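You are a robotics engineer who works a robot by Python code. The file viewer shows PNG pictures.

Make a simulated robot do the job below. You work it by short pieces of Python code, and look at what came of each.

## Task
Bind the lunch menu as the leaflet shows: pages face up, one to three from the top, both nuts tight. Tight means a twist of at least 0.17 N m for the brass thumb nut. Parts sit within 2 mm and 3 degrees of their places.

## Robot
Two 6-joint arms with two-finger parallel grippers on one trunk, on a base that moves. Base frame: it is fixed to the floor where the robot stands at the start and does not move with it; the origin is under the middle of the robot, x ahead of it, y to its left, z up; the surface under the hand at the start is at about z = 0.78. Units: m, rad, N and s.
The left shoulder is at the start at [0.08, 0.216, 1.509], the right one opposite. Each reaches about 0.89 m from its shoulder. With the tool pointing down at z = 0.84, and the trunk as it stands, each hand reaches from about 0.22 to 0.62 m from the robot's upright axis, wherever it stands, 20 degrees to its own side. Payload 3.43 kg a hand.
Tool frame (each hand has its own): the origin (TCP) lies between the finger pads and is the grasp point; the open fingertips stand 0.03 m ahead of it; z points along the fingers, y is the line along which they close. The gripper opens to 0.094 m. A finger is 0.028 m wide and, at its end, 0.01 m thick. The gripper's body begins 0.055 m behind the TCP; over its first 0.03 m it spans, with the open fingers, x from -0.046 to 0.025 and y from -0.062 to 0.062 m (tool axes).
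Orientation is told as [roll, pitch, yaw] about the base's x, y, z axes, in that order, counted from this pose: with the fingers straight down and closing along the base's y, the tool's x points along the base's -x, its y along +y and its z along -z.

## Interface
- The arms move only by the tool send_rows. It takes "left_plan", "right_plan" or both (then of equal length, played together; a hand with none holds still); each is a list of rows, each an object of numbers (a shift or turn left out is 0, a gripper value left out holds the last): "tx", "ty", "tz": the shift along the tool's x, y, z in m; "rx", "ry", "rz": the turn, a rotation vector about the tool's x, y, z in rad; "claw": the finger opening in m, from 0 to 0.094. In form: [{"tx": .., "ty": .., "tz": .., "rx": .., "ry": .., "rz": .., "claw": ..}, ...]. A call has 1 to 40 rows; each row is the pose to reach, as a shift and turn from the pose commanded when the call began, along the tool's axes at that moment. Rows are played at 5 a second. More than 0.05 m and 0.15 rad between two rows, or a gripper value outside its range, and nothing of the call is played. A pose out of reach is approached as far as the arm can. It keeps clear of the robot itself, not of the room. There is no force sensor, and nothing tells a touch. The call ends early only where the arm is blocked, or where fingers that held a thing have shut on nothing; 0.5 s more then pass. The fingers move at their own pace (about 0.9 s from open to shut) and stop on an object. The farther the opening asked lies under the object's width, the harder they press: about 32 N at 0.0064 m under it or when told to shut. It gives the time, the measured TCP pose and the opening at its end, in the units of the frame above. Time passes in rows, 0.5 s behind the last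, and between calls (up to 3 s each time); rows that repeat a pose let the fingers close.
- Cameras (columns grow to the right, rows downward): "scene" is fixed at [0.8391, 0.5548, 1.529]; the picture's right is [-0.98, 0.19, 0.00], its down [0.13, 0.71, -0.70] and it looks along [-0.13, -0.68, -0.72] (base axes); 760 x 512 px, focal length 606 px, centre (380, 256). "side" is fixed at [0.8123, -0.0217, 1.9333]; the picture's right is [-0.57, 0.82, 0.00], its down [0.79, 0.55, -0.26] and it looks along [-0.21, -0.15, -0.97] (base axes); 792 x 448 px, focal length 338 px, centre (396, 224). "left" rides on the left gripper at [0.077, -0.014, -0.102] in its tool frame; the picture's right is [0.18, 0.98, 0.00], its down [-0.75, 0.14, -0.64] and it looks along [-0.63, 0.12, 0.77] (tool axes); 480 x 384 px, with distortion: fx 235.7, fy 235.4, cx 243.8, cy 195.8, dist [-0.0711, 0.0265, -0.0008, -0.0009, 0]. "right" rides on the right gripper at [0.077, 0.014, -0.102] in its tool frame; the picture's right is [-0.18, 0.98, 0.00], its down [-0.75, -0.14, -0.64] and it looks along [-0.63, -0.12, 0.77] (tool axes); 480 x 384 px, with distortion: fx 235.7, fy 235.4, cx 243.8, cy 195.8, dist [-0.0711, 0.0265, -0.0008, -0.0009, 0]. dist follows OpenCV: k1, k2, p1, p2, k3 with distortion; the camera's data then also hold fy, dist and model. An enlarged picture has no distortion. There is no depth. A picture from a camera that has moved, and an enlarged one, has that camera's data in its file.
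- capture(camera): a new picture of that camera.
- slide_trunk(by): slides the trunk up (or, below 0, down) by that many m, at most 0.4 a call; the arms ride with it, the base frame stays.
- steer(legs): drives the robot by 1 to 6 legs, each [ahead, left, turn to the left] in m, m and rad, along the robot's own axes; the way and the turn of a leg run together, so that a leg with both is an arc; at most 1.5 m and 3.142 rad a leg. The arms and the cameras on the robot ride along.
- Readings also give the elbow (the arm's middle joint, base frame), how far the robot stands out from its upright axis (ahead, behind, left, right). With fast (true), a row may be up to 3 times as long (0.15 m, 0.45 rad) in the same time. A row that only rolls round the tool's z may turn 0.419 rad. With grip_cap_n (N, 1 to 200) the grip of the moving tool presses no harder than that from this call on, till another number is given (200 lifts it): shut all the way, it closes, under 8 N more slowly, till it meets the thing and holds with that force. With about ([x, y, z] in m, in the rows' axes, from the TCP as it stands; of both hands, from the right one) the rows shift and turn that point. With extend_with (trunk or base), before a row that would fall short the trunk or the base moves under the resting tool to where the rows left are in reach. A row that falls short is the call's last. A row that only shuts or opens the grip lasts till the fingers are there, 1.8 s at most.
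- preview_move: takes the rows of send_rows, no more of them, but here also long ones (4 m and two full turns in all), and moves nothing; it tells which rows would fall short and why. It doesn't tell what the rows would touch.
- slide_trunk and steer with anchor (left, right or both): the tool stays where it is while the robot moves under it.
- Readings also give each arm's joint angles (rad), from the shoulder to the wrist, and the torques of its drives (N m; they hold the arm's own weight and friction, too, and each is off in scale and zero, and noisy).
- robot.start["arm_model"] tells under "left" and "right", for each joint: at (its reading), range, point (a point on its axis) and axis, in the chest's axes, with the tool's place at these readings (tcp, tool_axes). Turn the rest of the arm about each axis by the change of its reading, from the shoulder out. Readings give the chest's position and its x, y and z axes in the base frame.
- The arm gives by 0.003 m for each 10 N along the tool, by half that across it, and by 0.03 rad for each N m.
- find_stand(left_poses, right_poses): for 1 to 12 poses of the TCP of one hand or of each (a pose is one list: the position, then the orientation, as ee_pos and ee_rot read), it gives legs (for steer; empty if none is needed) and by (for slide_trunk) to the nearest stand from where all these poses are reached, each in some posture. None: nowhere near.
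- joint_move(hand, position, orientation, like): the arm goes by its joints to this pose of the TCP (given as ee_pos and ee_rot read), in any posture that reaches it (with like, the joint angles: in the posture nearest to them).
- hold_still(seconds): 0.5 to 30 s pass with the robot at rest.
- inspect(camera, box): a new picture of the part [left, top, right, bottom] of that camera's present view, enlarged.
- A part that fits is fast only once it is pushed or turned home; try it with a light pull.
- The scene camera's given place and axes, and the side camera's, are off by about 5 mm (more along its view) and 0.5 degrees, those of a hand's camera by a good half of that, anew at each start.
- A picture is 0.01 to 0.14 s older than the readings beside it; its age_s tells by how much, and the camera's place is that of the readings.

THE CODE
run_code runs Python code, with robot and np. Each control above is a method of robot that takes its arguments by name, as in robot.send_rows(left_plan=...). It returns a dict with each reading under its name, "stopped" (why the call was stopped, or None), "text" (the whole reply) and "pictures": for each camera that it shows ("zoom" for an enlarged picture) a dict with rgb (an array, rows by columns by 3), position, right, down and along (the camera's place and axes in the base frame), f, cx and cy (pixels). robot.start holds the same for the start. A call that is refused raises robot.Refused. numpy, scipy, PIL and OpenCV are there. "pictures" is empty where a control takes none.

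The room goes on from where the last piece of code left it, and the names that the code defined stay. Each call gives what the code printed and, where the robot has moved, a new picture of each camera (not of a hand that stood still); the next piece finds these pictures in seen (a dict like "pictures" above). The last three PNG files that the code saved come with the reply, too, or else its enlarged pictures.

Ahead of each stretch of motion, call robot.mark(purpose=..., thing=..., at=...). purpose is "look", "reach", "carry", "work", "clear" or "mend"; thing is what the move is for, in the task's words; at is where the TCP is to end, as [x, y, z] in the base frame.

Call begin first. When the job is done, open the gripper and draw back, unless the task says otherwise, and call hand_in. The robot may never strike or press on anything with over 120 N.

Request:
begin()

```text
The code runs in /workdir/runs/start0.
time_s: 0.0
left_ee_pos: [0.5584, 0.0718, 1.096]
left_ee_rot: [0.0, 0.002, 0.001]
left_gripper_width: 0.0939
left_joint angles: [-0.293, 0.463, 0.0, 1.541, 0.0, -2.004, 0.293]
left_joint torques: [-0.12, 14.7, -0.16, 9.17, -0.23, -0.12, 0.07]
left_elbow: [0.2647, 0.159, 1.2004]
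right_ee_pos: [0.4967, -0.3187, 1.027]
right_ee_rot: [-0.001, 0.001, -0.001]
right_gripper_width: 0.0938
right_joint angles: [0.243, 0.225, 0.0, 1.677, 0.0, -1.902, -0.243]
right_joint torques: [-0.51, 12.04, 0.3, 9.48, 0.04, 0.15, 0.02]
right_elbow: [0.1941, -0.2396, 1.1636]
trunk travel left (down, up): [-0.84, 0.0]
robot x, y, heading: [-0.0004, 0.001, -0.004]
stands out: [0.607, 0.332, 0.304, 0.381]
chest position: [-0.0006, -0.0009, 1.5083]
chest axes: [[1.0, 0.0, -0.0003], [0.0, 1.0, 0.0001], [0.0003, -0.0001, 1.0]]
at 0 s; pictures: scene, right, left, side
```

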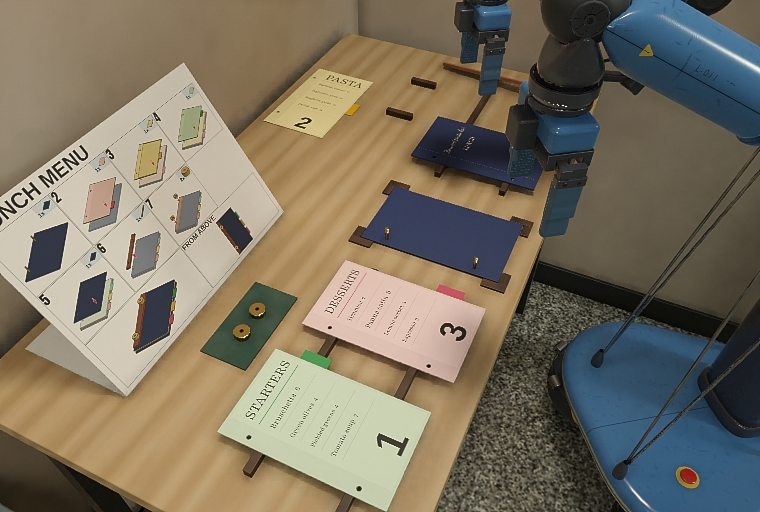

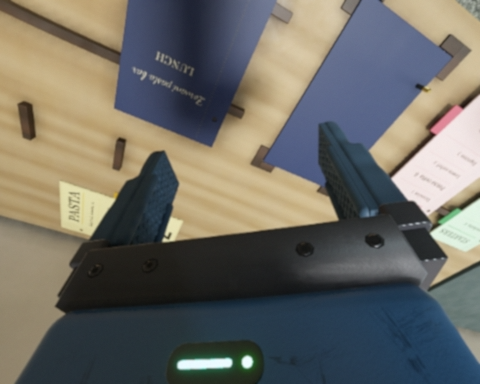

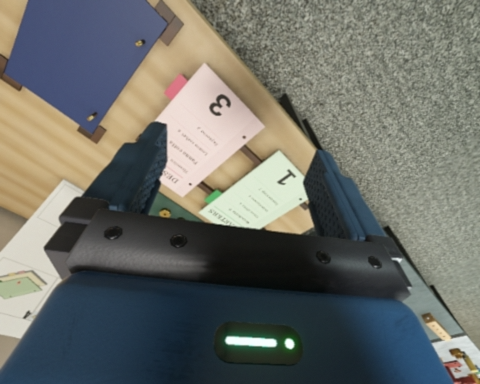

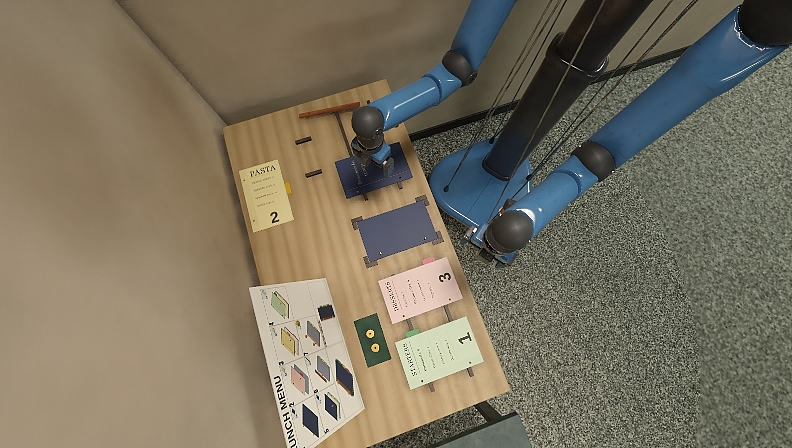

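```python
from PIL import Image
import os, json
print(robot.start.keys())
print(json.dumps(robot.start["arm_model"], default=str))
def zoom(cam, box, name):
    r = robot.inspect(camera=cam, box=box)
    p = r["pictures"]["zoom"]
    Image.fromarray(p["rgb"]).save(name)
    return p
p=zoom("scene",[0,50,300,400],"z1.png")
print({k:(v if k!="rgb" else v.shape) for k,v in p.items()})
p=zoom("scene",[0,130,160,300],"z2.png")
p=zoom("scene",[110,70,260,220],"z3.png")
```

```text
dict_keys(['stopped', 'text', 'time_s', 'left_ee_pos', 'left_ee_rot', 'left_gripper_width', 'left_joint angles', 'left_joint torques', 'left_elbow', 'right_ee_pos', 'right_ee_rot', 'right_gripper_width', 'right_joint angles', 'right_joint torques', 'right_elbow', 'trunk travel left (down, up)', 'robot x, y, heading', 'stands out', 'chest position', 'chest axes', 'pictures', 'arm_model'])
{"left": {"at": [-0.29322, 0.46234, 0.0, 1.54078, 0.0, -2.00311, 0.29304], "range": [[-1.8675, 1.8675], [-1.15192, 2.16421], [0.0, 0.0], [0.03491, 2.56563], [-2.86234, 2.86234], [-2.00713, 2.00713], [-3.00197, 3.00197]], "point": [[0.0796, 0.2157, 0.1021], [0.0796, 0.2157, 0.0002], [0.1261, 0.2017, -0.0971], [0.2662, 0.1594, -0.3076], [0.3694, 0.1283, -0.2986], [0.557, 0.0716, -0.2081], [0.5571, 0.0716, -0.2781]], "axis": [[-0.0003, 0.0001, 1.0], [-0.289, -0.9573, 0.0], [0.0, 0.0, 0.0], [-0.289, -0.9573, 0.0], [-0.8692, 0.2623, -0.4192], [-0.2889, -0.9573, -0.0001], [-0.0003, 0.0, 1.0]], "slides": [false, false, false, false, false, false, false], "tcp": [0.5571, 0.0716, -0.4131], "tool_axes": [[-1.0, 0.0, -0.0003], [0.0, 1.0, 0.0], [0.0003, 0.0, -1.0]]}, "right": {"at": [0.2433, 0.22515, 0.0, 1.67779, 0.0, -1.90293, -0.24312], "range": [[-1.8675, 1.8675], [-1.15192, 2.16421], [0.0, 0.0], [0.03491, 2.56563], [-2.86234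, 2.86234], [-2.00713, 2.00713], [-3.00197, 3.00197]], "point": [[0.0796, -0.2155, 0.1021], [0.0796, -0.2155, 0.0002], [0.1032, -0.2214, -0.1057], [0.1933, -0.2437, -0.3448], [0.2982, -0.2698, -0.3466], [0.4963, -0.319, -0.2761], [0.4963, -0.319, -0.3461]], "axis": [[0.0003, -0.0001, -1.0], [-0.2409, -0.9706, 0.0], [0.0, 0.0, 0.0], [-0.2409, -0.9706, 0.0], [0.9174, -0.2277, 0.3263], [-0.2409, -0.9706, 0.0001], [0.0003, -0.0001, -1.0]], "slides": [false, false, false, false, false, false, false], "tcp": [0.4964, -0.319, -0.4811], "tool_axes": [[-1.0, 0.0001, -0.0003], [0.0001, 1.0, -0.0001], [0.0003, -0.0001, -1.0]]}}
{'position': array([0.8391, 0.5548, 1.529 ]), 'right': array([-0.9822,  0.1876,  0.    ]), 'down': array([ 0.1348,  0.7057, -0.6955]), 'along': array([-0.1305, -0.6832, -0.7185]), 'f': 886.0, 'cx': 555.9, 'cy': 301.3, 'age_s': 0.081, 'rgb': (512, 760, 3)}
at 0 s; pictures: z1.png, z2.png, z3.png
```

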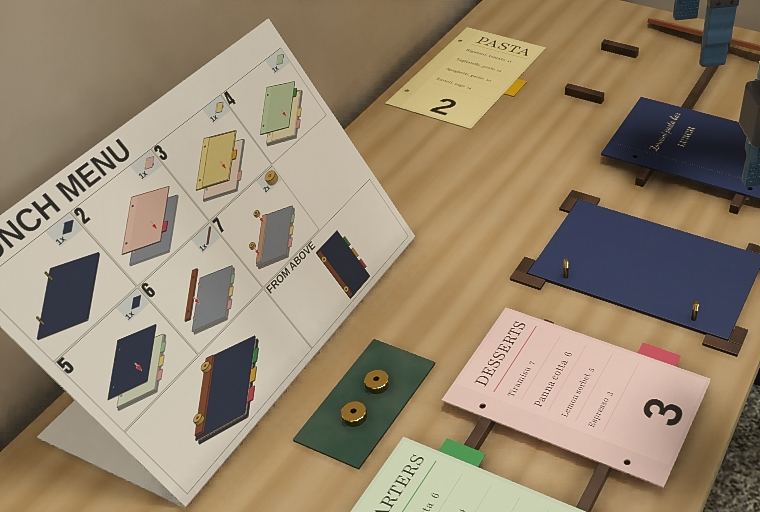

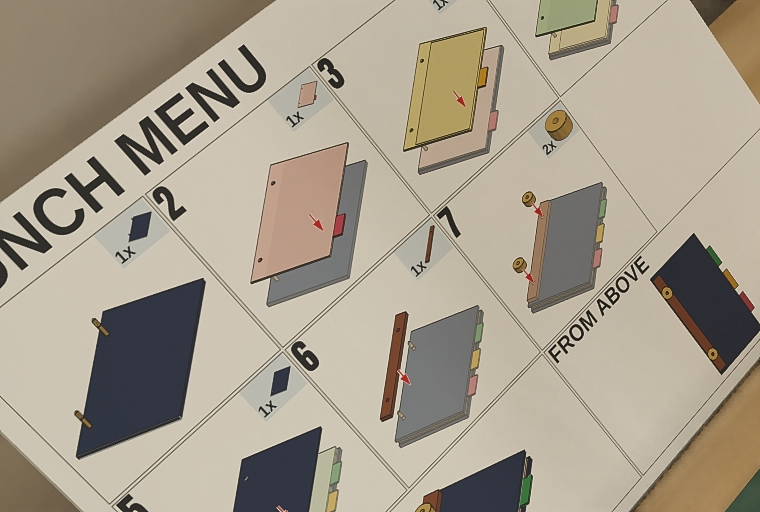

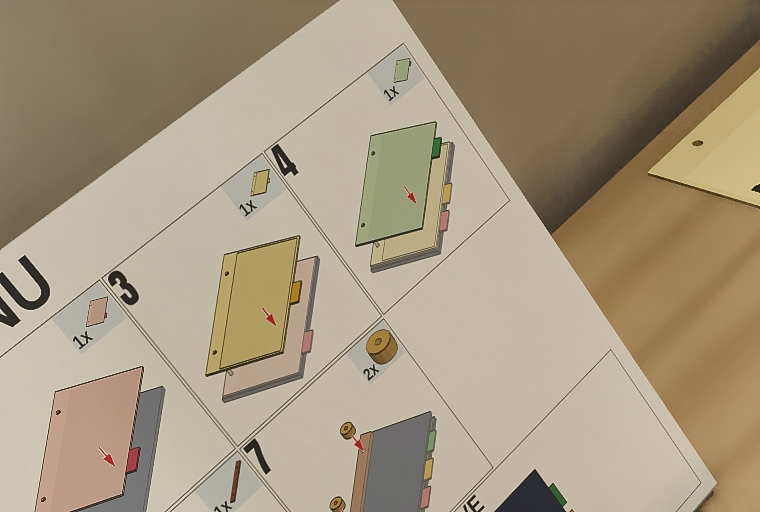

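```python
p=zoom("scene",[250,40,450,160],"z1.png")
p=zoom("scene",[390,40,560,210],"z2.png")
p=zoom("scene",[340,160,550,310],"z3.png")
```

```text
at 0 s; pictures: z1.png, z2.png, z3.png
```

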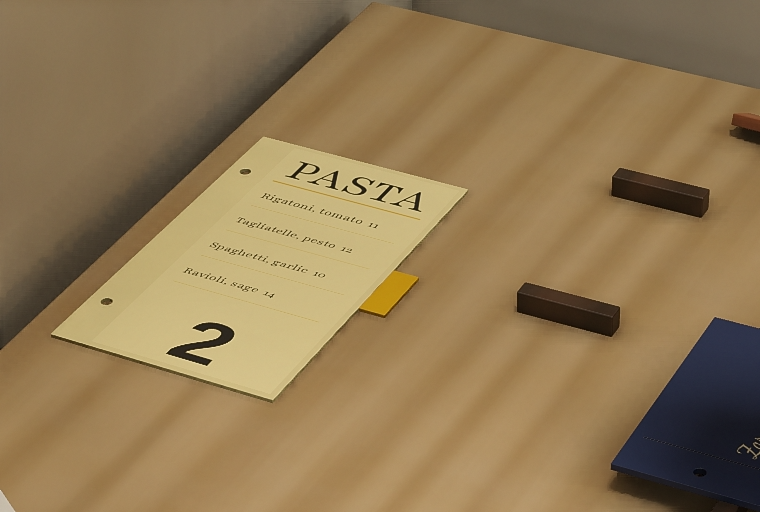

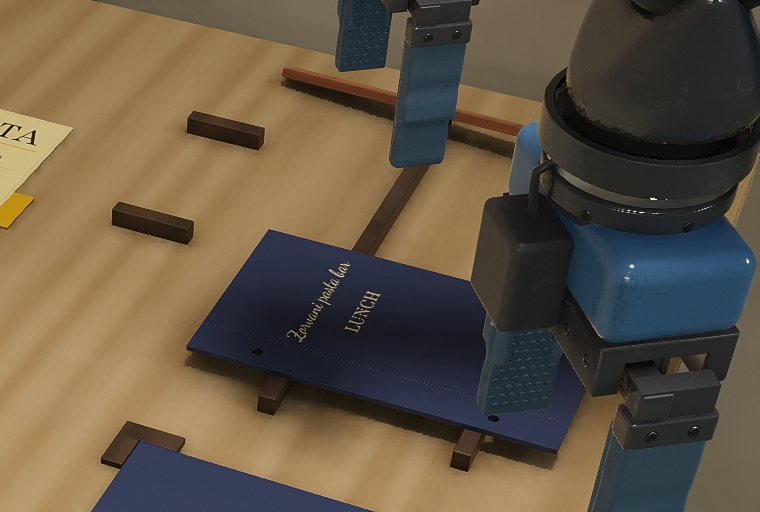

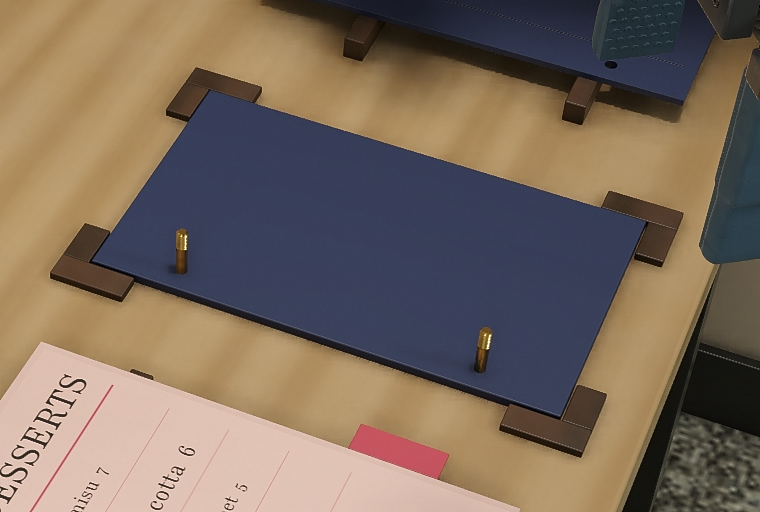

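```python
p=zoom("scene",[190,250,510,512],"z1.png")
p=zoom("scene",[190,280,320,370],"z2.png")
p=zoom("side",[210,70,530,430],"z3.png")
```

```text
at 0 s; pictures: z1.png, z2.png, z3.png
```

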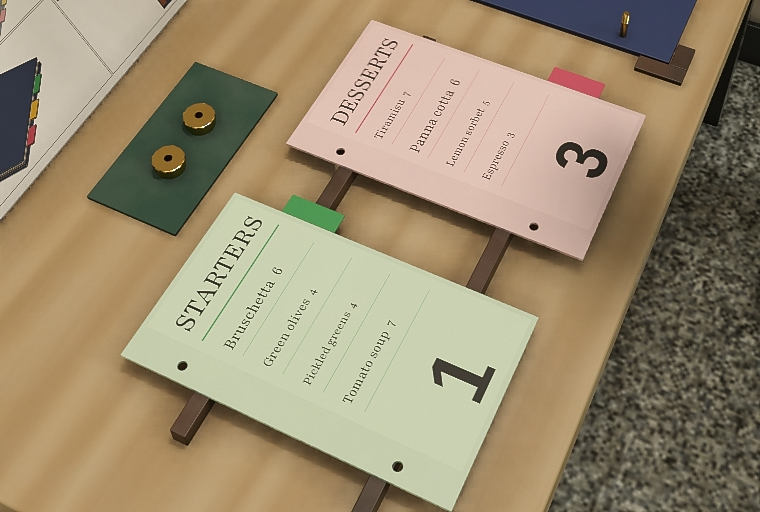

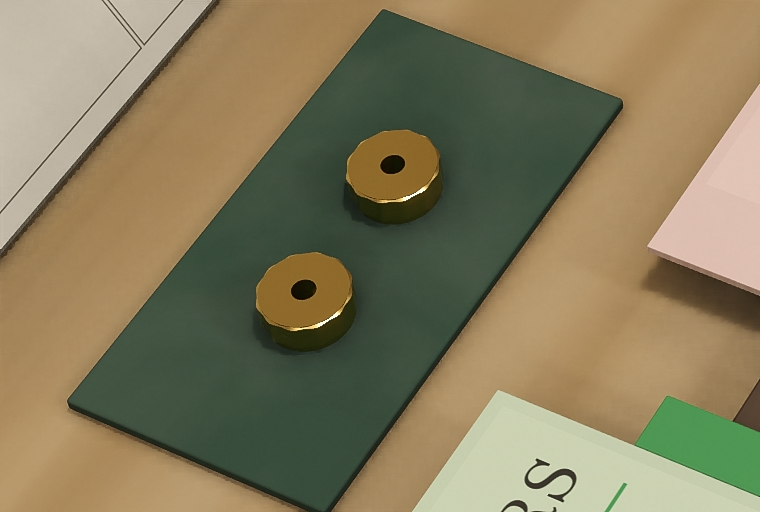

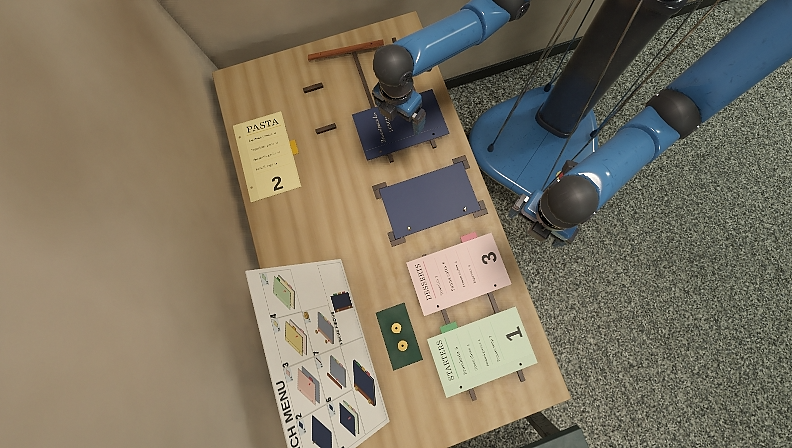

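```python
import cv2
def ray(p,u,v):
    if p.get("dist") is not None:
        K=np.array([[p["f"],0,p["cx"]],[0,p.get("fy",p["f"]),p["cy"]],[0,0,1.]])
        xy=cv2.undistortPoints(np.array([[[u,v]]],float),K,np.array(p["dist"],float))[0,0]
    else:
        xy=((u-p["cx"])/p["f"],(v-p["cy"])/p["f"])
    d=np.array(p["along"])+xy[0]*np.array(p["right"])+xy[1]*np.array(p["down"])
    return np.array(p["position"],float), d/np.linalg.norm(d)
def onz(p,u,v,z):
    o,d=ray(p,u,v); return o+d*(z-o[2])/d[2]
def proj(p,X):
    X=np.atleast_2d(np.array(X,float))-np.array(p["position"])
    x=X@np.array(p["right"]);y=X@np.array(p["down"]);z=X@np.array(p["along"])
    x=x/z;y=y/z
    if p.get("dist") is not None:
        k1,k2,p1,p2,k3=p["dist"];r2=x*x+y*y
        f=1+k1*r2+k2*r2*r2+k3*r2**3
        x,y=x*f+2*p1*x*y+p2*(r2+2*x*x), y*f+p1*(r2+2*y*y)+2*p2*x*y
    return np.stack([p["f"]*x+p["cx"],p.get("fy",p["f"])*y+p["cy"]],-1)
def tri(obs):
    A=np.zeros((3,3));b=np.zeros(3)
    for p,u,v in obs:
        o,d=ray(p,u,v);M=np.eye(3)-np.outer(d,d);A+=M;b+=M@o
    X=np.linalg.solve(A,b)
    return X,[float(np.linalg.norm(np.cross(X-ray(p,u,v)[0],ray(p,u,v)[1]))) for p,u,v in obs]
np.set_printoptions(precision=4,suppress=True,linewidth=160)
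P0=robot.start["pictures"]
for k,p in P0.items(): print(k,{a:(b if a!="rgb" else b.shape) for a,b in p.items()})
sA=zoom("side",[220,130,340,240],"z1.png")
sB=zoom("side",[280,80,430,210],"z2.png")
sC=zoom("side",[340,185,460,275],"z3.png")
for n,(u,v) in dict(c1=(223,127),c2=(386,80),c3=(510,391)).items(): print(n,onz(P0["side"],u,v,0.78))
```

```text
scene {'position': array([0.8391, 0.5548, 1.529 ]), 'right': array([-0.9822,  0.1876,  0.    ]), 'down': array([ 0.1348,  0.7057, -0.6955]), 'along': array([-0.1305, -0.6832, -0.7185]), 'f': 605.7, 'cx': 380.0, 'cy': 256.0, 'age_s': 0.081, 'rgb': (512, 760, 3)}
right {'position': array([ 0.4195, -0.3033,  1.1285]), 'right': array([0.184 , 0.9829, 0.0004]), 'down': array([ 0.7541, -0.1415,  0.6413]), 'along': array([ 0.6304, -0.1177, -0.7673]), 'f': 235.7, 'cx': 243.8, 'cy': 195.8, 'fy': 235.4, 'dist': array([-0.0711,  0.0265, -0.0008, -0.0009,  0.    ]), 'model': 'radial', 'age_s': 0.068, 'rgb': (384, 480, 3)}
left {'position': array([0.4814, 0.0564, 1.1969]), 'right': array([-0.1833,  0.9831,  0.0015]), 'down': array([0.7547, 0.1397, 0.641 ]), 'along': array([ 0.6299,  0.1186, -0.7675]), 'f': 235.7, 'cx': 243.8, 'cy': 195.8, 'fy': 235.4, 'dist': array([-0.0711,  0.0265, -0.0008, -0.0009,  0.    ]), 'model': 'radial', 'age_s': 0.095, 'rgb': (384, 480, 3)}
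side {'position': array([ 0.8123, -0.0217,  1.9333]), 'right': array([-0.5719,  0.8203,  0.    ]), 'down': array([ 0.7931,  0.5529, -0.2557]), 'along': array([-0.2098, -0.1462, -0.9668]), 'f': 337.7, 'cx': 396.0, 'cy': 224.0, 'age_s': 0.08, 'rgb': (448, 792, 3)}
c1 [ 0.6256 -0.958   0.78  ]
c2 [ 0.0983 -0.5679  0.78  ]
c3 [0.8011 0.4046 0.78  ]
at 0 s; pictures: z1.png, z2.png, z3.png
```

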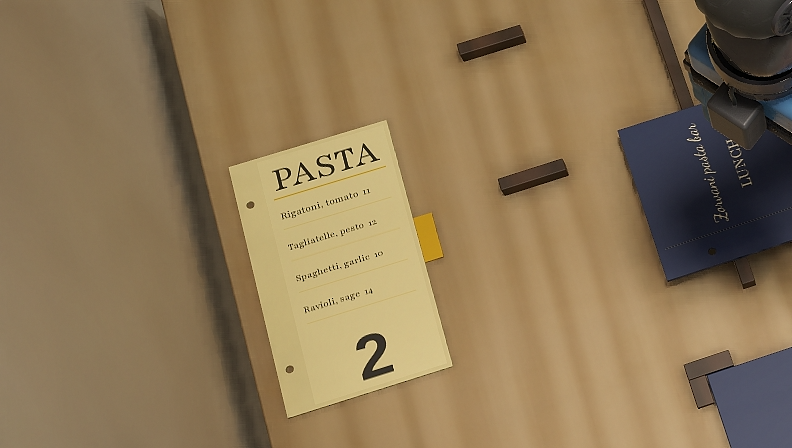

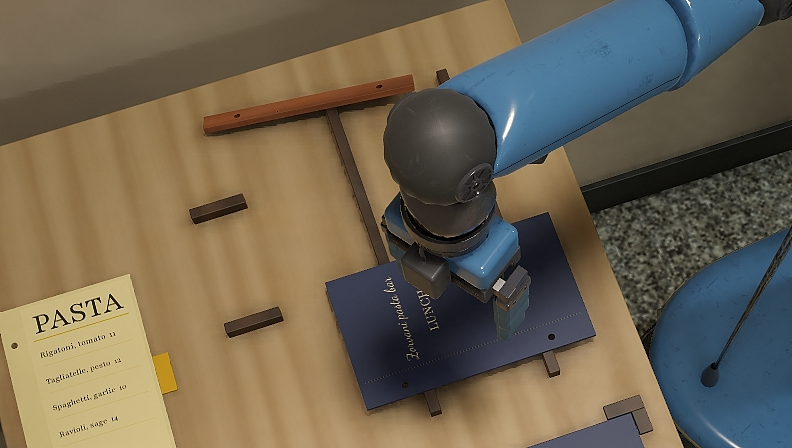

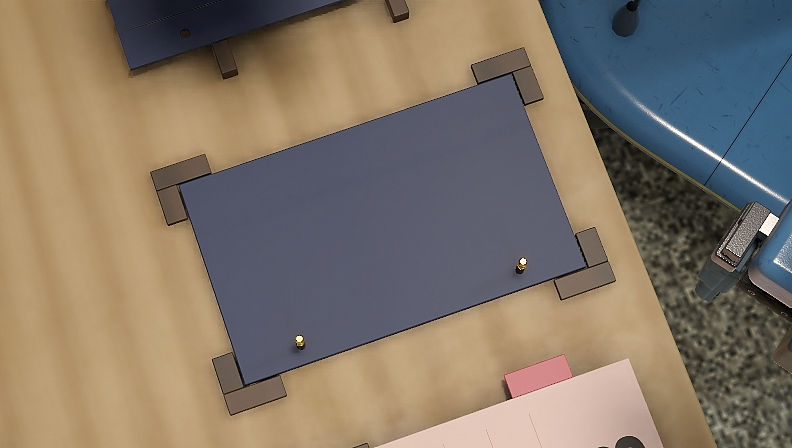

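```python
a=zoom("scene",[255,60,382,145],"z1.png")
b=zoom("scene",[325,60,452,145],"z2.png")
c=zoom("right",[0,90,200,250],"z3.png")
```

```text
at 0 s; pictures: z1.png, z2.png, z3.png
```

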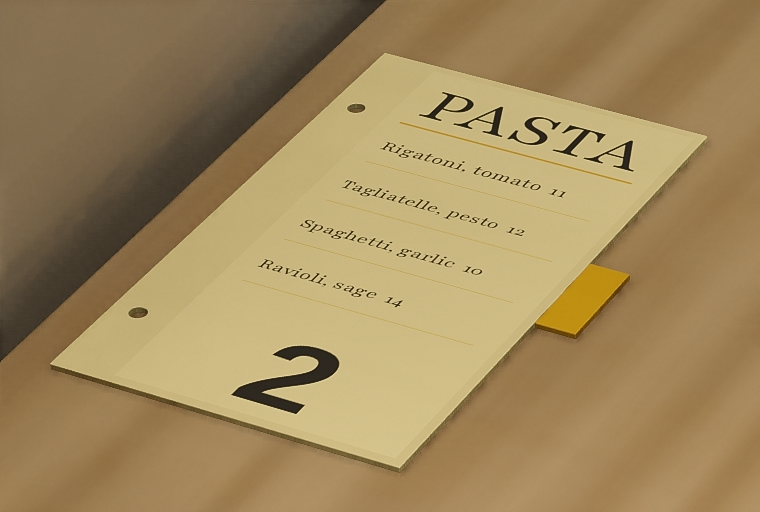

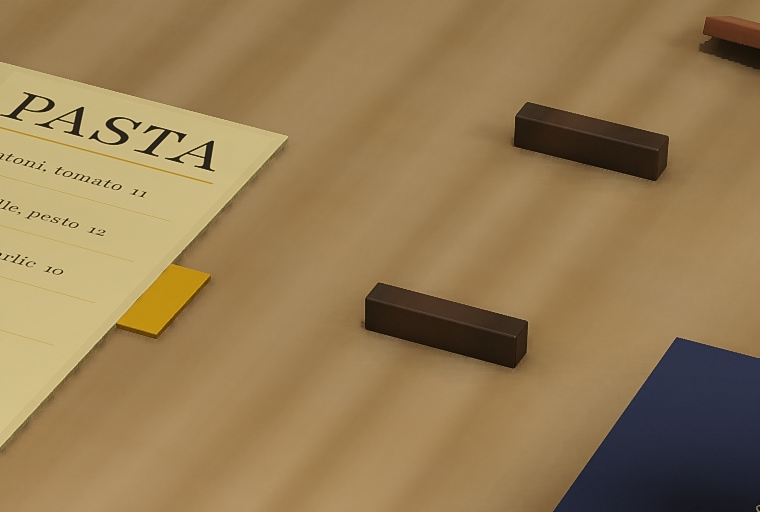

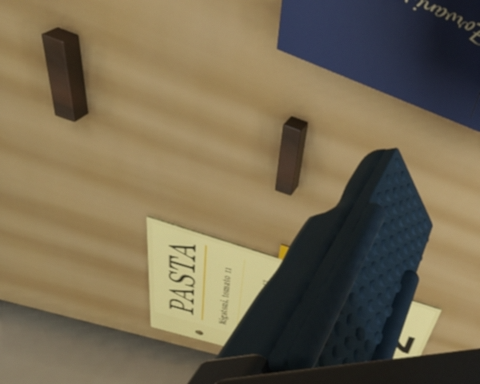

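```python
def ortho(p,O,ex,ey,z,xr,yr,res):
    xs=np.arange(xr[0],xr[1],res);ys=np.arange(yr[0],yr[1],res)
    # picture: up = +ex, left = +ey
    X,Y=np.meshgrid(xs[::-1],ys[::-1],indexing="ij")
    W=np.array([O[0],O[1],z])+X[...,None]*np.array([*ex[:2],0])+Y[...,None]*np.array([*ey[:2],0])
    uv=proj(p,W.reshape(-1,3)).reshape(*X.shape,2).astype(np.float32)
    return cv2.remap(p["rgb"],uv[...,0]-0.5,uv[...,1]-0.5,cv2.INTER_CUBIC)
c2=onz(P0["side"],386,80,.78);c3=onz(P0["side"],510,391,.78)
ey=(c3-c2);ey/=np.linalg.norm(ey);ex=np.array([ey[1],-ey[0],0])
print(ex,ey,np.degrees(np.arctan2(ex[1],ex[0])), c2@ex,c2@ey,c3@ey)
im=ortho(P0["side"],[0,0],ex,ey,.78,(-0.4,1.2),(-0.8,1.2),0.002)
Image.fromarray(im).save("z1.png")
b=zoom("side",[285,85,375,135],"z2.png")
c=zoom("scene",[430,40,557,125],"z3.png")
```

```text
[ 0.8105 -0.5857  0.    ] [0.5857 0.8105 0.    ] -35.85224401728592 0.41228923619727237 -0.40276029840087263 0.7971466324506635
at 0 s; pictures: z1.png, z2.png, z3.png
```

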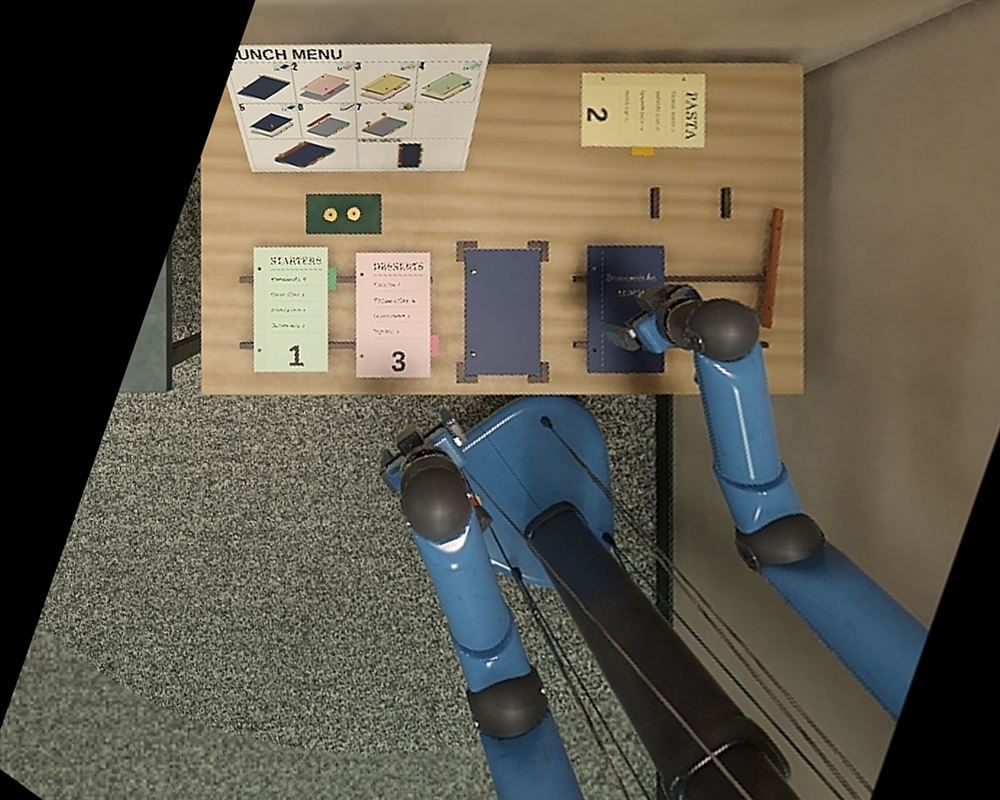

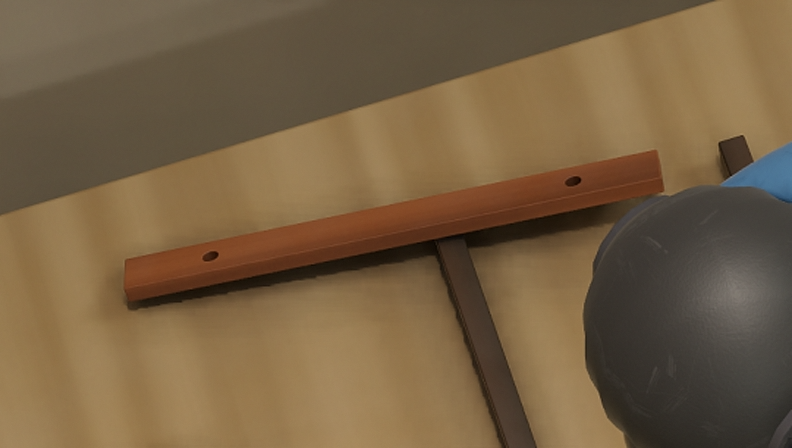

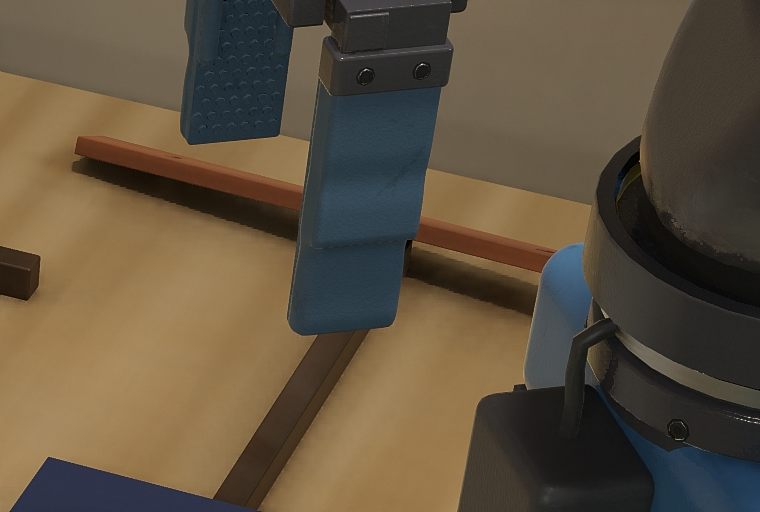

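```python
import time
TH=np.radians(-35.85)
def Rz(a): c,s=np.cos(a),np.sin(a); return np.array([[c,-s,0],[s,c,0],[0,0,1.]])
def Ry(a): c,s=np.cos(a),np.sin(a); return np.array([[c,0,s],[0,1,0],[-s,0,c]])
def Rx(a): c,s=np.cos(a),np.sin(a); return np.array([[1,0,0],[0,c,-s],[0,s,c]])
def W(x,y=None,z=None):
    v=np.array(x if y is None else [x,y,z],float); return v@Rz(TH).T
def T(v): return np.array(v,float)@Rz(TH)
SZ={"scene":(760,512),"side":(792,448),"left":(480,384),"right":(480,384)}
def look(cam,X,k=6,name=None,base=None):
    if base is None: base=P0[cam] if cam in("scene","side") else robot.capture(camera=cam)["pictures"][cam]
    u,v=proj(base,X)[0];w,h=SZ[cam];bw,bh=w/k,h/k
    l=min(max(u-bw/2,0),w-bw);t=min(max(v-bh/2,0),h-bh)
    p=robot.inspect(camera=cam,box=[float(l),float(t),float(l+bw),float(t+bh)])["pictures"]["zoom"]
    p["cam"]=cam
    if name: Image.fromarray(p["rgb"]).save(name)
    return p
t0=time.time()
a=look("scene",W(0.655,0.255,0.79),6,"z1.png")
print(time.time()-t0,a["f"],a["cx"],a["cy"])
b=look("scene",W(0.49,0.255,0.79),6,"z2.png")
c=look("scene",W(0.46,0.5,0.79),6,"z3.png")
```

```text
1.0710012912750244 3631.3 315.3 338.1
at 0 s; pictures: z1.png, z2.png, z3.png
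```

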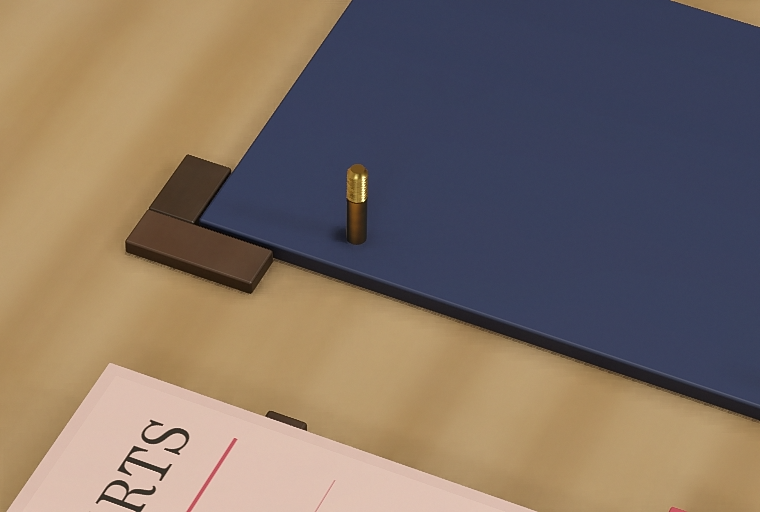

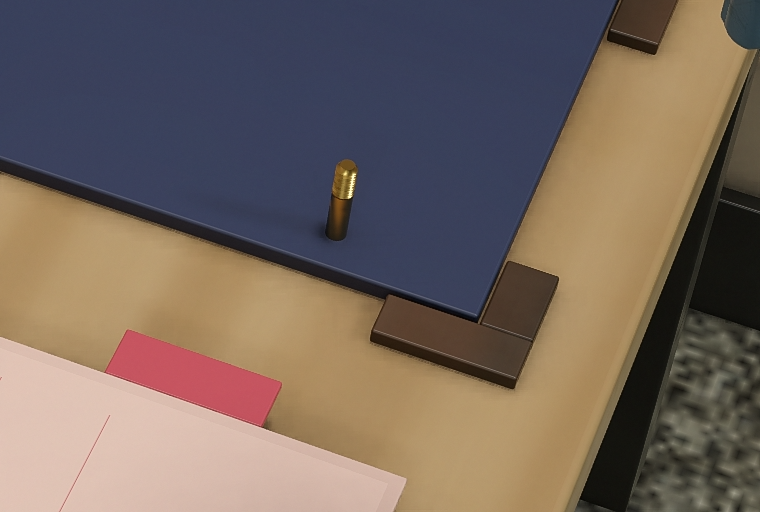

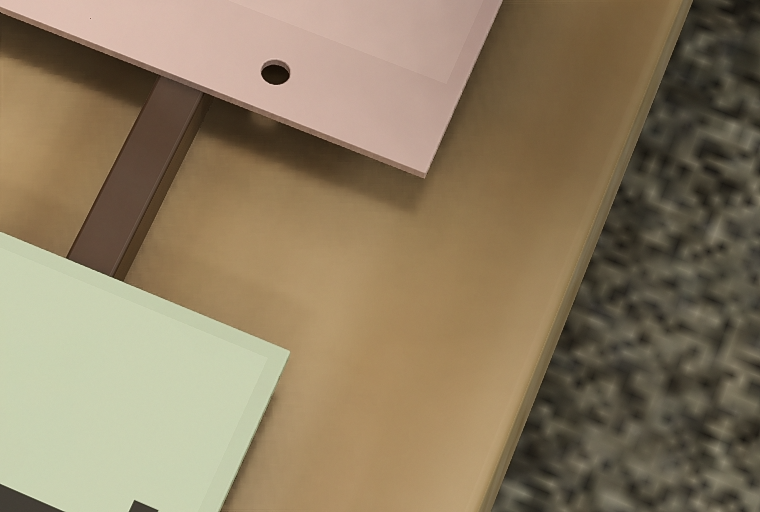

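```python
def mosaic(cam,box,k=6,base=None):
    if base is None: base=P0[cam]
    w,h=SZ[cam];bw,bh=w/k,h/k
    l,t,r,b=box
    l=max(l,0);t=max(t,0);r=min(r,w);b=min(b,h)
    nx=max(1,int(np.ceil((r-l-2)/(bw-2))));ny=max(1,int(np.ceil((b-t-2)/(bh-2))))
    out=np.zeros((int((b-t)*k),int((r-l)*k),3),np.uint8)
    M=dict(position=base["position"],right=base["right"],down=base["down"],along=base["along"],f=base["f"]*k,cx=(base["cx"]-l)*k,cy=(base["cy"]-t)*k,cam=cam)
    xs=np.linspace(l,r-bw,nx) if nx>1 else [min(max((l+r-bw)/2,0),w-bw)]
    ys=np.linspace(t,b-bh,ny) if ny>1 else [min(max((t+b-bh)/2,0),h-bh)]
    for x in xs:
        for y in ys:
            p=robot.inspect(camera=cam,box=[float(x),float(y),float(x+bw),float(y+bh)])["pictures"]["zoom"]
            s=M["f"]/p["f"]
            A=np.array([[s,0,M["cx"]-s*p["cx"]+0.5*s-0.5],[0,s,M["cy"]-s*p["cy"]+0.5*s-0.5]])
            im=cv2.warpAffine(p["rgb"],A,(out.shape[1],out.shape[0]),flags=cv2.INTER_CUBIC,borderMode=cv2.BORDER_REPLICATE)
            mk=cv2.warpAffine(np.ones(p["rgb"].shape[:2],np.uint8),A,(out.shape[1],out.shape[0]),flags=cv2.INTER_NEAREST)
            out[mk>0]=im[mk>0]
    M["rgb"]=out
    return M
t0=time.time()
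MS0=mosaic("scene",[180,0,620,512]); print(time.time()-t0)
Image.fromarray(MS0["rgb"]).save("MS0.jpg",quality=95)
```

```text
30.539283514022827
at 0 s; pictures: 047_zoom.png, 048_zoom.png, 049_zoom.png
```

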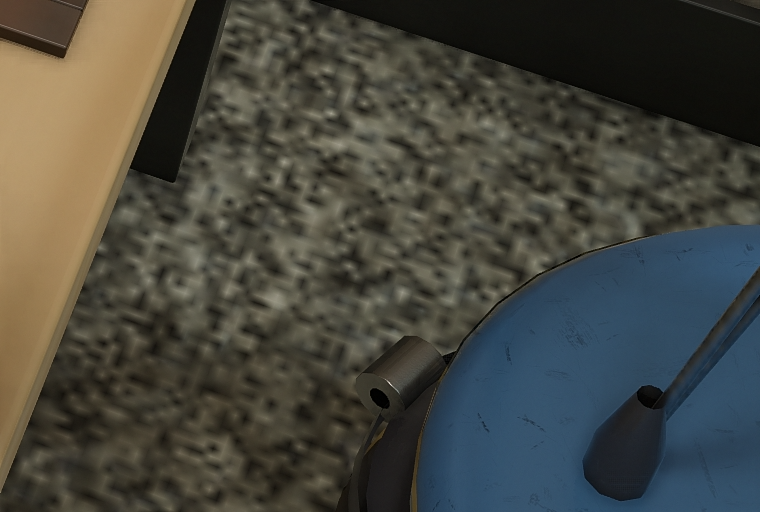

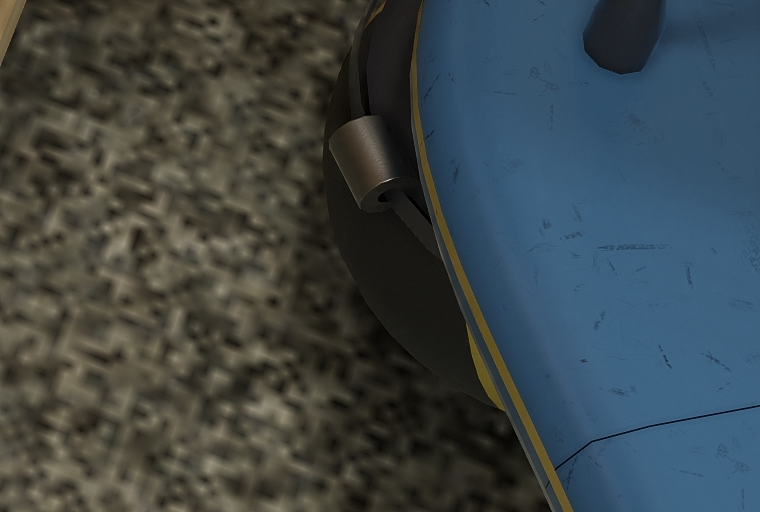

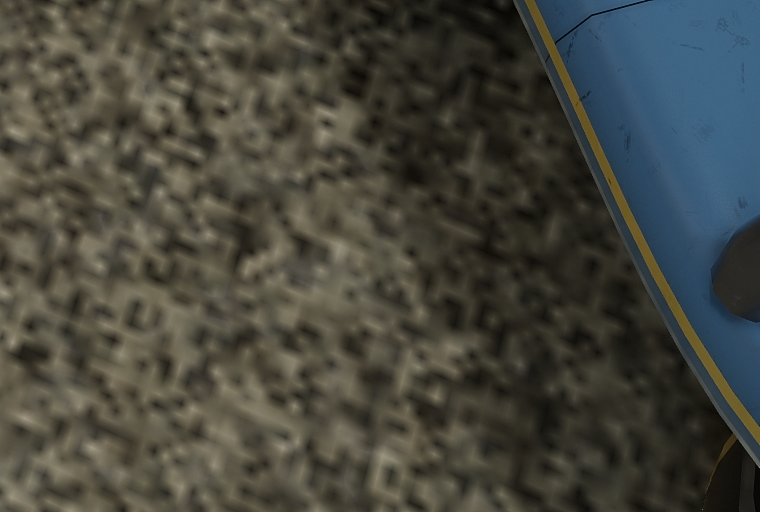

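```python
MD0=mosaic("side",[215,70,600,430])
Image.fromarray(MD0["rgb"]).save("MD0.jpg",quality=95)
Image.fromarray(cv2.resize(MS0["rgb"],None,fx=0.5,fy=0.5,interpolation=cv2.INTER_AREA)).save("z1.png")
Image.fromarray(cv2.resize(MD0["rgb"],None,fx=0.5,fy=0.5,interpolation=cv2.INTER_AREA)).save("z2.png")
```

```text
at 0 s; pictures: z1.png, z2.png
```

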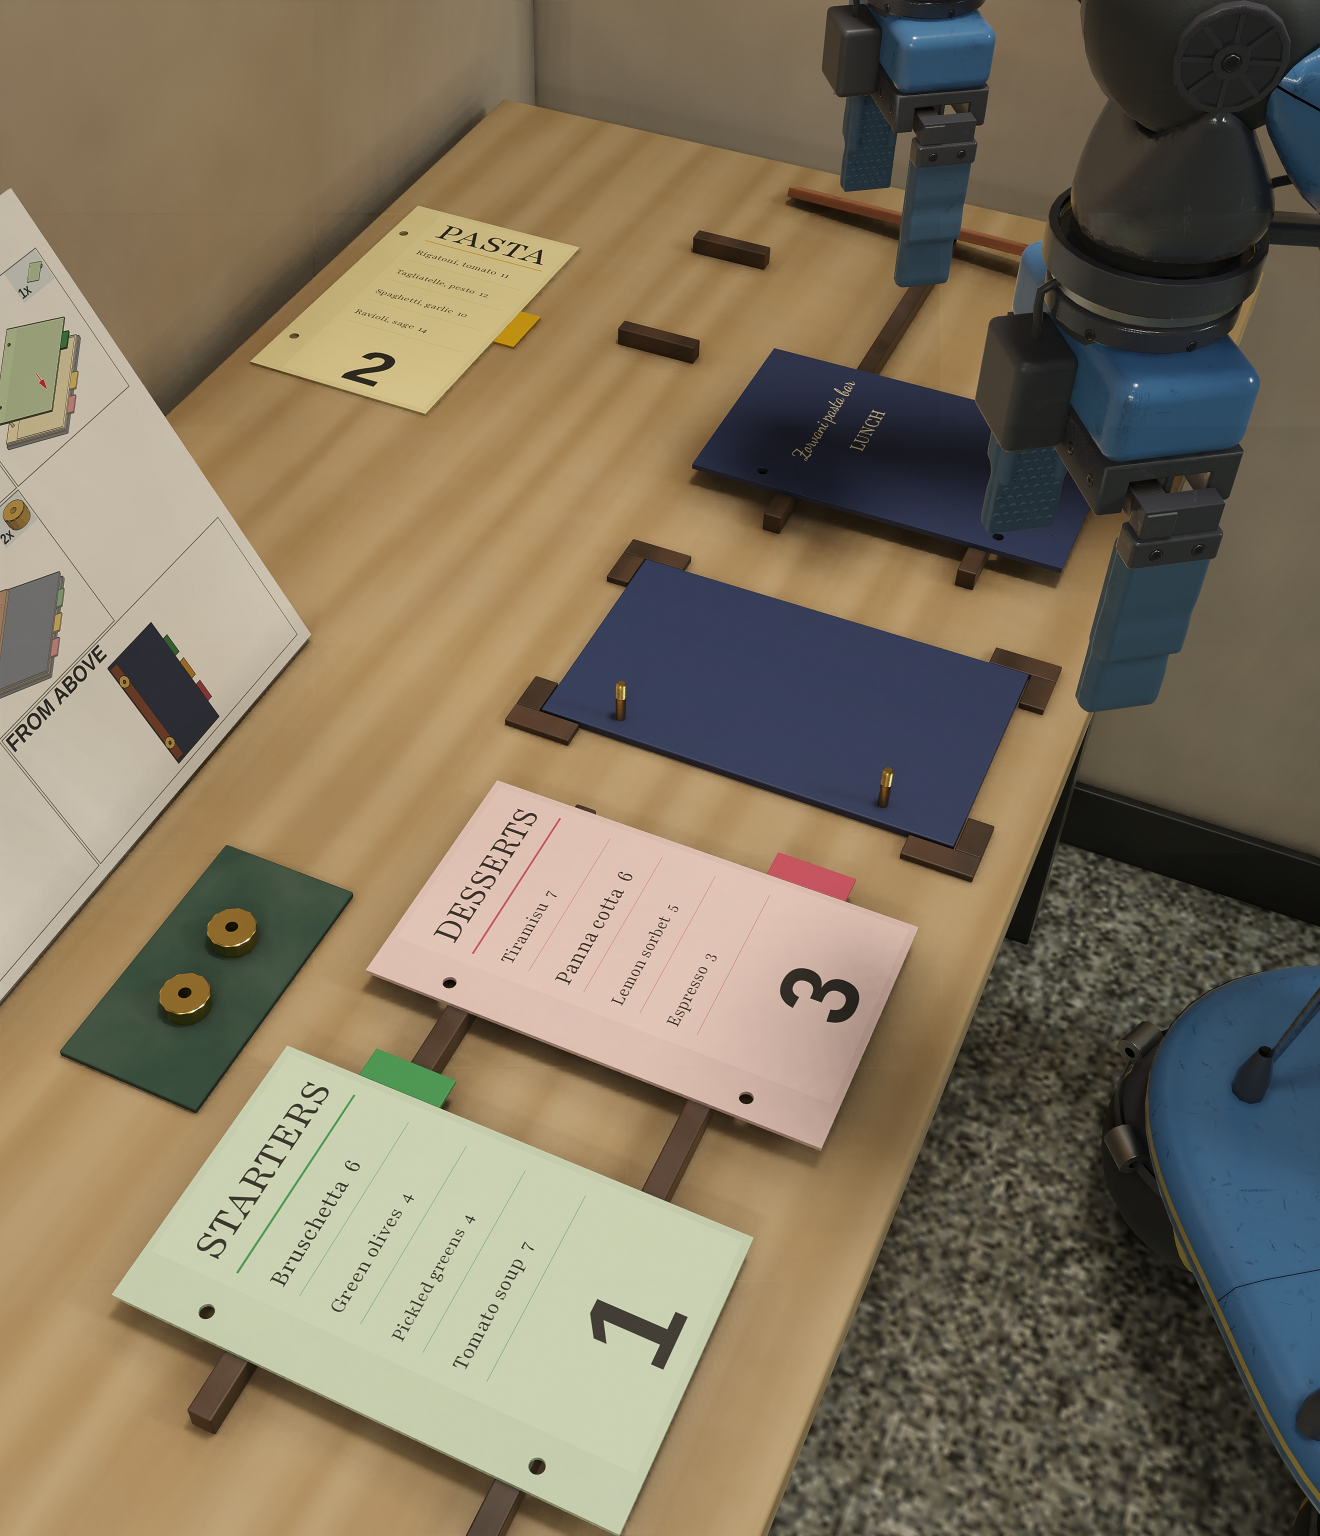

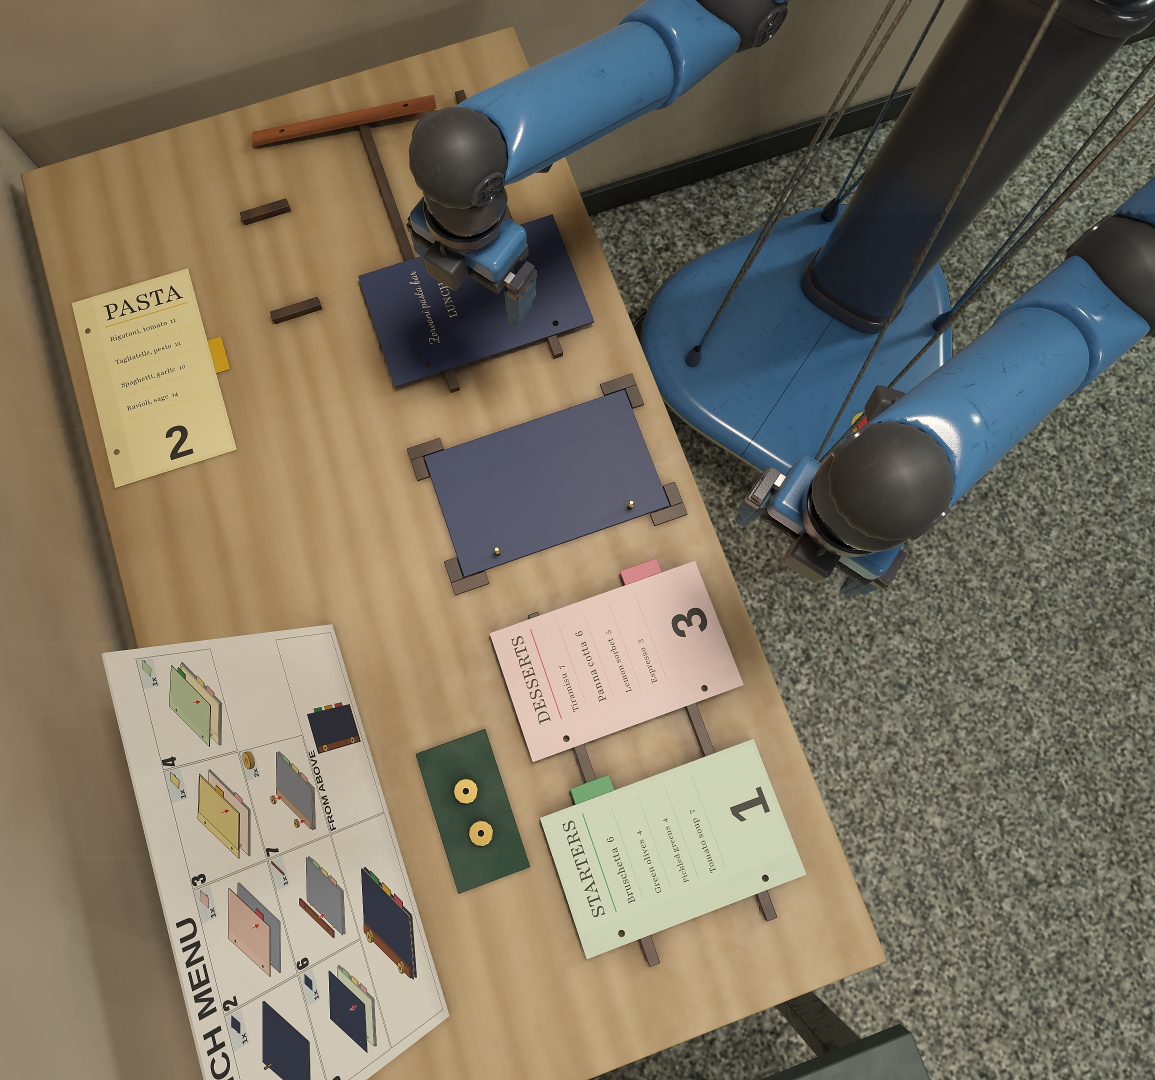

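```python
from scipy import ndimage as ndi
from scipy.optimize import least_squares
from scipy.spatial.transform import Rotation as Rot
def samp(img,uv):
    uv=np.asarray(uv,np.float32)
    return cv2.remap(img,uv[...,0]-0.5,uv[...,1]-0.5,cv2.INTER_LINEAR).astype(float)
def edge_fit(img,a,b,inside,w=7,t0=0.08,t1=0.92,n=24,frac=0.35):
    a=np.array(a,float);b=np.array(b,float);d=b-a;L=np.linalg.norm(d);d/=L;nn=np.array([-d[1],d[0]])
    if (np.array(inside)-a)@nn>0: nn=-nn
    pts=[];s=np.arange(-w,w+.01,0.25)
    for t in np.linspace(t0,t1,n):
        tt=np.linspace(-1,1,9)*min(6,L*(t1-t0)/n/2+1)
        uv=a+(t*L+tt)[:,None,None]*d+s[None,:,None]*nn
        pr=samp(img,uv).mean(0)
        g=np.linalg.norm(ndi.gaussian_filter1d(pr,2.5,axis=0,order=1,mode="nearest"),axis=1)
        if g.max()<0.5: continue
        pk=[i for i in range(1,len(g)-1) if g[i]>=g[i-1] and g[i]>g[i+1] and g[i]>frac*g.max()]
        if not pk: continue
        i=pk[0];o=0.5*(g[i-1]-g[i+1])/(g[i-1]-2*g[i]+g[i+1])
        pts.append((t*L,s[i]+0.25*o))
    pts=np.array(pts)
    best=None
    for i in range(len(pts)):
        for j in range(i+3,len(pts)):
            m=(pts[j,1]-pts[i,1])/(pts[j,0]-pts[i,0]);r=np.abs(pts[:,1]-pts[i,1]-m*(pts[:,0]-pts[i,0]))
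            sc=np.minimum(r,0.7).sum()
            if best is None or sc<best[0]: best=(sc,r<0.7)
    k=best[1];m,c=np.polyfit(pts[k,0],pts[k,1],1)
    return a+c*nn, a+L*d+(c+m*L)*nn, k.sum()/n, a+pts[k,0:1]*d+pts[k,1:2]*nn
def isect(l1,l2):
    h=lambda p:np.array([p[0],p[1],1.])
    x=np.cross(np.cross(h(l1[0]),h(l1[1])),np.cross(h(l2[0]),h(l2[1])));return x[:2]/x[2]
def quad(img,c,w=7,**kw):
    c=np.array(c,float)
    for it in range(2):
        ls=[edge_fit(img,c[i],c[(i+1)%4],c.mean(0),w if it==0 else 4,**kw) for i in range(4)]
        c=np.array([isect(ls[i-1],ls[i]) for i in range(4)])
    return c,[round(float(l[2]),2) for l in ls]
def crops(items,name,r=30,k=5,cols=6):
    ts=[]
    for img,uv,*lab in items:
        uv=np.atleast_2d(uv);u,v=uv[0]
        A=np.array([[k,0,k*(r-u+0.5)-0.5],[0,k,k*(r-v+0.5)-0.5]])
        t=cv2.warpAffine(img,A,(2*r*k,2*r*k),flags=cv2.INTER_CUBIC)
        for q in uv:
            cv2.circle(t,(int(round((r+q[0]-u)*k)),int(round((r+q[1]-v)*k))),2,(255,0,0),-1)
        if lab: cv2.putText(t,str(lab[0]),(3,14),0,0.5,(0,255,255),1)
        ts.append(t)
    while len(ts)%cols: ts.append(ts[0]*0)
    Image.fromarray(np.vstack([np.hstack(ts[i:i+cols]) for i in range(0,len(ts),cols)])).save(name)
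# order: top-left(hole side top), top-right, bottom-right, bottom-left (as the page reads)
QS=dict(pink=[(367,969),(497,780),(918,927),(821,1148)],green=[(112,1294),(287,1046),(753,1238),(620,1534)],yellow=[(251,360),(418,206),(580,247),(426,412)],back=[(543,709),(648,560),(1030,676),(953,844)],mat=[(61,1051),(227,845),(353,893),(196,1108)])
QD=dict(pink=[(533,761),(490,632),(696,561),(743,684)],green=[(587,958),(541,817),(753,739),(806,873)],yellow=[(73,302),(188,269),(236,449),(115,487)],back=[(463,575),(426,457),(626,391),(669,505)],mat=[(459,892),(416,753),(485,729),(530,866)])
FS={};FD={};it=[]
for n in QS:
    FS[n],q1=quad(MS0["rgb"],np.array(QS[n])*2.);FD[n],q2=quad(MD0["rgb"],np.array(QD[n])*2.)
    print(n,q1,q2)
    for i in range(4):
        X,e=tri([(MS0,*FS[n][i]),(MD0,*FD[n][i])]);print("  ",T(X),round(e[0]*2000,2))
        it+=[(MS0["rgb"],FS[n][i],n+str(i)),(MD0["rgb"],FD[n][i])]
crops(it,"z1.png",r=16,k=5,cols=8)
```

```text
pink [1.0, 1.0, 1.0, 1.0] [1.0, 1.0, 1.0, 1.0]
   [0.6937 0.4868 0.8121] 3.45
   [0.6942 0.3432 0.812 ] 4.0
   [0.453  0.3429 0.8107] 5.56
   [0.4527 0.4866 0.8113] 5.27
green [1.0, 1.0, 1.0, 1.0] [1.0, 1.0, 1.0, 1.0]
   [0.7042 0.6855 0.8131] 2.22
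   [0.7049 0.5422 0.8123] 3.18
   [0.464  0.5421 0.8115] 5.11
   [0.4637 0.6854 0.8133] 4.33
yellow [1.0, 1.0, 1.0, 1.0] [1.0, 1.0, 1.0, 1.0]
   [ 1.1507 -0.2236  0.6453] 169.92
   [ 0.9234 -0.1024  0.8959] 114.37
   [0.8225 0.0862 0.9707] 99.38
   [ 1.0059 -0.0005  0.749 ] 123.24
back [0.92, 1.0, 0.96, 1.0] [1.0, 0.83, 0.88, 1.0]
   [0.7012 0.2734 0.8028] 4.3
   [0.7015 0.1265 0.8034] 4.53
   [0.4552 0.1257 0.8015] 5.79
   [0.455  0.2729 0.8012] 5.64
mat [1.0, 1.0, 1.0, 1.0] [1.0, 1.0, 1.0, 1.0]
   [0.8094 0.5857 0.8001] 2.17
   [0.8101 0.4373 0.7998] 3.06
   [0.7306 0.4369 0.7986] 2.59
   [0.73   0.5855 0.7991] 1.79
at 0 s; pictures: z1.png
```

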